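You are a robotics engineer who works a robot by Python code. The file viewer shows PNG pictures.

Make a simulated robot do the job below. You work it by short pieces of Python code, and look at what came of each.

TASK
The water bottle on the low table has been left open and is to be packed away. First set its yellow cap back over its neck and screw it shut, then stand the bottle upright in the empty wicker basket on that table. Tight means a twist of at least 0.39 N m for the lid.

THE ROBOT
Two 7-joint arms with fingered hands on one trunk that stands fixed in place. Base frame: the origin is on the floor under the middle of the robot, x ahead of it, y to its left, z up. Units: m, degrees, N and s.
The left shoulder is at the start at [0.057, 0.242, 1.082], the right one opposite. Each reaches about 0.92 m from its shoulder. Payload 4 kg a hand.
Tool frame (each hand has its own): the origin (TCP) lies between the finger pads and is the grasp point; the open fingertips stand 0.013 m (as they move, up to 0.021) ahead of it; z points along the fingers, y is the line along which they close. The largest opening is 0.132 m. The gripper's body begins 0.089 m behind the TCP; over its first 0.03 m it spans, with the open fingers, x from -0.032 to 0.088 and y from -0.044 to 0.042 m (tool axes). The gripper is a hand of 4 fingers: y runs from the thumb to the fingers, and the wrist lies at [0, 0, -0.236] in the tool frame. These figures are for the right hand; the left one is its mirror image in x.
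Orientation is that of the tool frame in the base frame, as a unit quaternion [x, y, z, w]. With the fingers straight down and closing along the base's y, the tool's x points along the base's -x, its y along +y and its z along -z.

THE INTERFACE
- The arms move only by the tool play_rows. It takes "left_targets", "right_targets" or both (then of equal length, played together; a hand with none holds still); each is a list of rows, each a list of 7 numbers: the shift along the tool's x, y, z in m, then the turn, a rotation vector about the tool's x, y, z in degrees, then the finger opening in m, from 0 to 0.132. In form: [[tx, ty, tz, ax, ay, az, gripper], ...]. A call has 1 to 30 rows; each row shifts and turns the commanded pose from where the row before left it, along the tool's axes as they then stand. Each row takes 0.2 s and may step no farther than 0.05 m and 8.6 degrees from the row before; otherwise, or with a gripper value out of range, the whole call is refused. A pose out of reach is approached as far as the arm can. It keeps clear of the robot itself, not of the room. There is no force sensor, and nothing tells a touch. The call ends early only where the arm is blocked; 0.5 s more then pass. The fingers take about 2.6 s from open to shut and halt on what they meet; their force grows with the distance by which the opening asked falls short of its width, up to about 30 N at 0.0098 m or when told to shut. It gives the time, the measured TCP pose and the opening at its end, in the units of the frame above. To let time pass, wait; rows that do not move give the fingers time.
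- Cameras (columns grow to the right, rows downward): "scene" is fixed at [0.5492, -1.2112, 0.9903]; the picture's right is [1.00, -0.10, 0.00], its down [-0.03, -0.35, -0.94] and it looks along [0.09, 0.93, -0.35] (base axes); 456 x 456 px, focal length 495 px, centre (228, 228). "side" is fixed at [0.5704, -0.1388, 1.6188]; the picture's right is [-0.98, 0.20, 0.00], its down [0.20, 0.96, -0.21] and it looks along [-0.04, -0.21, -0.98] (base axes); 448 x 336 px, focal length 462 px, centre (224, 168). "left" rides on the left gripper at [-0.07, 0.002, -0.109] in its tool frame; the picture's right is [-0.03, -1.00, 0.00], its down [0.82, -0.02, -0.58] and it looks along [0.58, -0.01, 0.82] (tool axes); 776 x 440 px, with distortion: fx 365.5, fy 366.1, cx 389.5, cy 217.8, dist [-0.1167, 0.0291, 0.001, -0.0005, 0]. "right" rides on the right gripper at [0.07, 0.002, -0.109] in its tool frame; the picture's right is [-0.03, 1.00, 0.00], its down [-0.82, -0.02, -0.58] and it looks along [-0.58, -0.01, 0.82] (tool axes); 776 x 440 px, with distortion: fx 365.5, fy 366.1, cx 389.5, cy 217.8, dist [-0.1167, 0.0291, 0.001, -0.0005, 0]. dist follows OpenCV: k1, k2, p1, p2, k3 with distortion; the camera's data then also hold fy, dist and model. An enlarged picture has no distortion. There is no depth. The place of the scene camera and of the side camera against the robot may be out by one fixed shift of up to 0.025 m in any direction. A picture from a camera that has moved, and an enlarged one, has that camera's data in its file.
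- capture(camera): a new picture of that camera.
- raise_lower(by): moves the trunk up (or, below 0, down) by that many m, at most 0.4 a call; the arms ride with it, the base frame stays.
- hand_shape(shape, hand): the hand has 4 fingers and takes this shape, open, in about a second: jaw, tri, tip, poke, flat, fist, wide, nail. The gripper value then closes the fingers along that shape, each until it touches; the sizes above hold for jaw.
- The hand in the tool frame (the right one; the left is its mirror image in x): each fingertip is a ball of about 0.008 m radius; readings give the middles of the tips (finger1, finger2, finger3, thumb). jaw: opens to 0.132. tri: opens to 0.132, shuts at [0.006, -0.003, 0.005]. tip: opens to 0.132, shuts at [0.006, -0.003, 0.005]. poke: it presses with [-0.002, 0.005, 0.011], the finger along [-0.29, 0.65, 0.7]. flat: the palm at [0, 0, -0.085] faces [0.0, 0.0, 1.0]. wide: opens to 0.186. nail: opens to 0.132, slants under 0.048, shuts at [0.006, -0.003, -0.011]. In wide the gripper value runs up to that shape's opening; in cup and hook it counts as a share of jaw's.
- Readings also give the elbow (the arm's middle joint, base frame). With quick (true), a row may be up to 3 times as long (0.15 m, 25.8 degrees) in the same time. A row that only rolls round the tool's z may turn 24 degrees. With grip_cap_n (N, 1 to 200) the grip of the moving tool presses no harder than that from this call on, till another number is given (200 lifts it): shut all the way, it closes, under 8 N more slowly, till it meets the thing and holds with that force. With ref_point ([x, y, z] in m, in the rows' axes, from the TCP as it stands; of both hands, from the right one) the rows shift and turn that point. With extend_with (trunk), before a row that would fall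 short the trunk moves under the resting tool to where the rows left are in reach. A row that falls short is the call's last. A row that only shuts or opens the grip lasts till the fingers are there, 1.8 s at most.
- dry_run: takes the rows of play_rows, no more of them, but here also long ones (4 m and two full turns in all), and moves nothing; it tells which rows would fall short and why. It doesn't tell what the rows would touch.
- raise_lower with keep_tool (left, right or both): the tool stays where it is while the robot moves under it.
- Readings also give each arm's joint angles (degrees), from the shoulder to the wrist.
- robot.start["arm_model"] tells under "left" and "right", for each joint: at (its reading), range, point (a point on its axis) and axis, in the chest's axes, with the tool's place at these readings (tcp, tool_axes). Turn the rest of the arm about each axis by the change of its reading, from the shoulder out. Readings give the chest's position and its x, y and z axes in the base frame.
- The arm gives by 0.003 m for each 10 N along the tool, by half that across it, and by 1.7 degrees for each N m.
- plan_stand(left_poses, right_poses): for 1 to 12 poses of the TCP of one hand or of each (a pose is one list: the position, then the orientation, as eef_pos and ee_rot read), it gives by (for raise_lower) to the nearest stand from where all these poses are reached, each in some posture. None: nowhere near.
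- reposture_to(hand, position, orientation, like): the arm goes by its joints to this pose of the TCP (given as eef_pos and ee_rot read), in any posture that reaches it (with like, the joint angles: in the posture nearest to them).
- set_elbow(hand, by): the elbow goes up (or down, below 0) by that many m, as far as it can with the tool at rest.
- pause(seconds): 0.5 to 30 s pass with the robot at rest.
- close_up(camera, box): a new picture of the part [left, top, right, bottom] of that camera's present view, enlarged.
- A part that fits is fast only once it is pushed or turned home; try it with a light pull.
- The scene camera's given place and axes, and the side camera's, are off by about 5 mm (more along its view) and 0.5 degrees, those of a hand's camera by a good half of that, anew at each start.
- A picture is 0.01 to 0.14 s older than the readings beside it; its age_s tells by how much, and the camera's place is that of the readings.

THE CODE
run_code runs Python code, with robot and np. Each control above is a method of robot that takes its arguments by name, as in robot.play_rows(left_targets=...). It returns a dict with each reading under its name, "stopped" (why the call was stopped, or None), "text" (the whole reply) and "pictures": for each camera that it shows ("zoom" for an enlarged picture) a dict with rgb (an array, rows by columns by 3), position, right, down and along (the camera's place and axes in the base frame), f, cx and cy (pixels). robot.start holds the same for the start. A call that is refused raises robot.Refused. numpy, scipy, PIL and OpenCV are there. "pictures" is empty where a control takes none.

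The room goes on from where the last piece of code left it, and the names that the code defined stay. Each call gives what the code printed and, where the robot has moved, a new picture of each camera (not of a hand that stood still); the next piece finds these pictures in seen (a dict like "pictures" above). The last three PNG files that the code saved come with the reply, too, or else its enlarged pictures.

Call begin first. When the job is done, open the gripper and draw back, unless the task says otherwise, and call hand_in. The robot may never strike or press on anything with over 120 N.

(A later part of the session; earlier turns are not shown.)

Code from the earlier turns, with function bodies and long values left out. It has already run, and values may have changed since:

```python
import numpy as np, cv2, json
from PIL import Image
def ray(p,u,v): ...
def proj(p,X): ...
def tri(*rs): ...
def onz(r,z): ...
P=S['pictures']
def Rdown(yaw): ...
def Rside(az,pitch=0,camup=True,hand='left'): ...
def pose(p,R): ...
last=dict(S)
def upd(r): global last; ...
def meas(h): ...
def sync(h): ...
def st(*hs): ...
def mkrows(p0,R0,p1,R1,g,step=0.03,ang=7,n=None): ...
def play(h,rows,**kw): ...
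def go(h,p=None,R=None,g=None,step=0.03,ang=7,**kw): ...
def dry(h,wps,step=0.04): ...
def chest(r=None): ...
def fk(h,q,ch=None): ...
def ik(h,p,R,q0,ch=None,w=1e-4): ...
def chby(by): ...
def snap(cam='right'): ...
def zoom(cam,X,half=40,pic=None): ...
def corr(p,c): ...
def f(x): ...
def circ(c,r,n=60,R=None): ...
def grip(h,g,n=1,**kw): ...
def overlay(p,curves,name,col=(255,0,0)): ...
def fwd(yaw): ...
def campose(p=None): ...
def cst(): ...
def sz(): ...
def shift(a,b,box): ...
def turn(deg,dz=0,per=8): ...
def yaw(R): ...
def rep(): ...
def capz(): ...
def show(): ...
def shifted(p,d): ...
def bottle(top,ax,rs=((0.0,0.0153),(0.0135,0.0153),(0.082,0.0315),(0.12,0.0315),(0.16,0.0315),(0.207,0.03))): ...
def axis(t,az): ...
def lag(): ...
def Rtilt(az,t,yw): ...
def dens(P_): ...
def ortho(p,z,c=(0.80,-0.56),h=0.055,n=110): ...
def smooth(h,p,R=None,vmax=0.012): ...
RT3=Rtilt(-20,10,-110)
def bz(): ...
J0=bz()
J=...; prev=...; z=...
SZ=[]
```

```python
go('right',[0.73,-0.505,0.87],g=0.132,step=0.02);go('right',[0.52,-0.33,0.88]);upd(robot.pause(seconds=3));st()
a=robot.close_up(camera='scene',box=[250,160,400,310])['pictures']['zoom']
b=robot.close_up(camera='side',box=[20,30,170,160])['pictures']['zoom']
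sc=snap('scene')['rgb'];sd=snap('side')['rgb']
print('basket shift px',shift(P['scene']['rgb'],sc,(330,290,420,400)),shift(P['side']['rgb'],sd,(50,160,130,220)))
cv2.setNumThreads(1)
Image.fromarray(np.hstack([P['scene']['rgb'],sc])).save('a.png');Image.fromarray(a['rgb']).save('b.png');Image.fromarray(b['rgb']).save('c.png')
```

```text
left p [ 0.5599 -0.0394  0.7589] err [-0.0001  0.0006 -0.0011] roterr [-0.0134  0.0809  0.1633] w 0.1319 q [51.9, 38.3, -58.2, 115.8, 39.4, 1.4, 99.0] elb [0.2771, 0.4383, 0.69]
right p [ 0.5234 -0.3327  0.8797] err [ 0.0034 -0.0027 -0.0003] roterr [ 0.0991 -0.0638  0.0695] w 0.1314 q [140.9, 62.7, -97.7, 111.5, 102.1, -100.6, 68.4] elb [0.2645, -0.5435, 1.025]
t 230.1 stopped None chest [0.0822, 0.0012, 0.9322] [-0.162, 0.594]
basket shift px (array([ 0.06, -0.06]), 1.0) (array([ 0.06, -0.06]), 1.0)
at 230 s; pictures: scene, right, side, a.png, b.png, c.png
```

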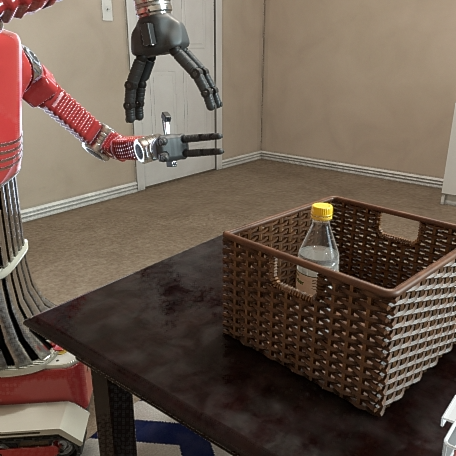

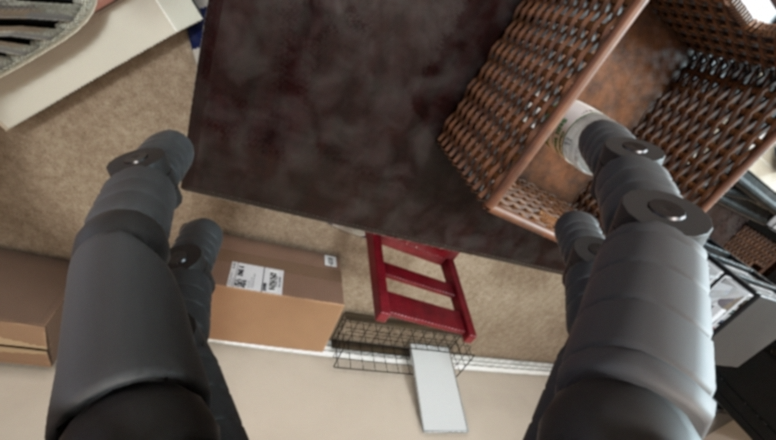

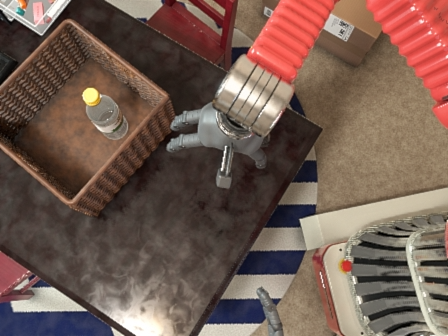

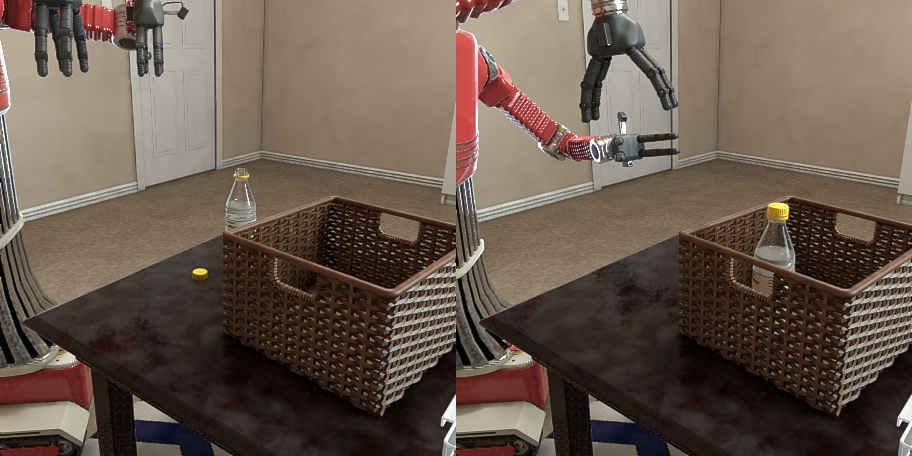

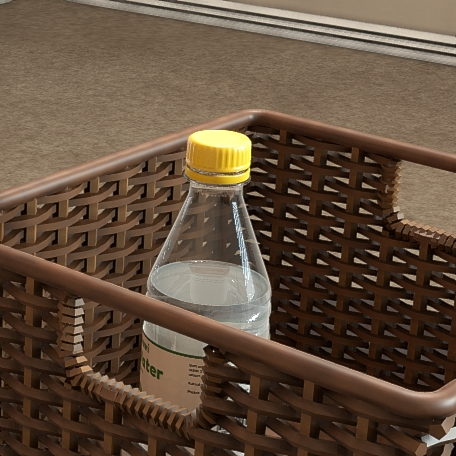

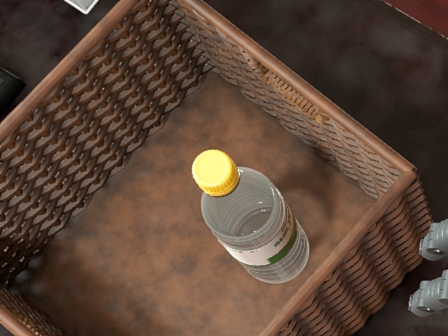

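Request:
hand_in()

```text
Handed in.
```

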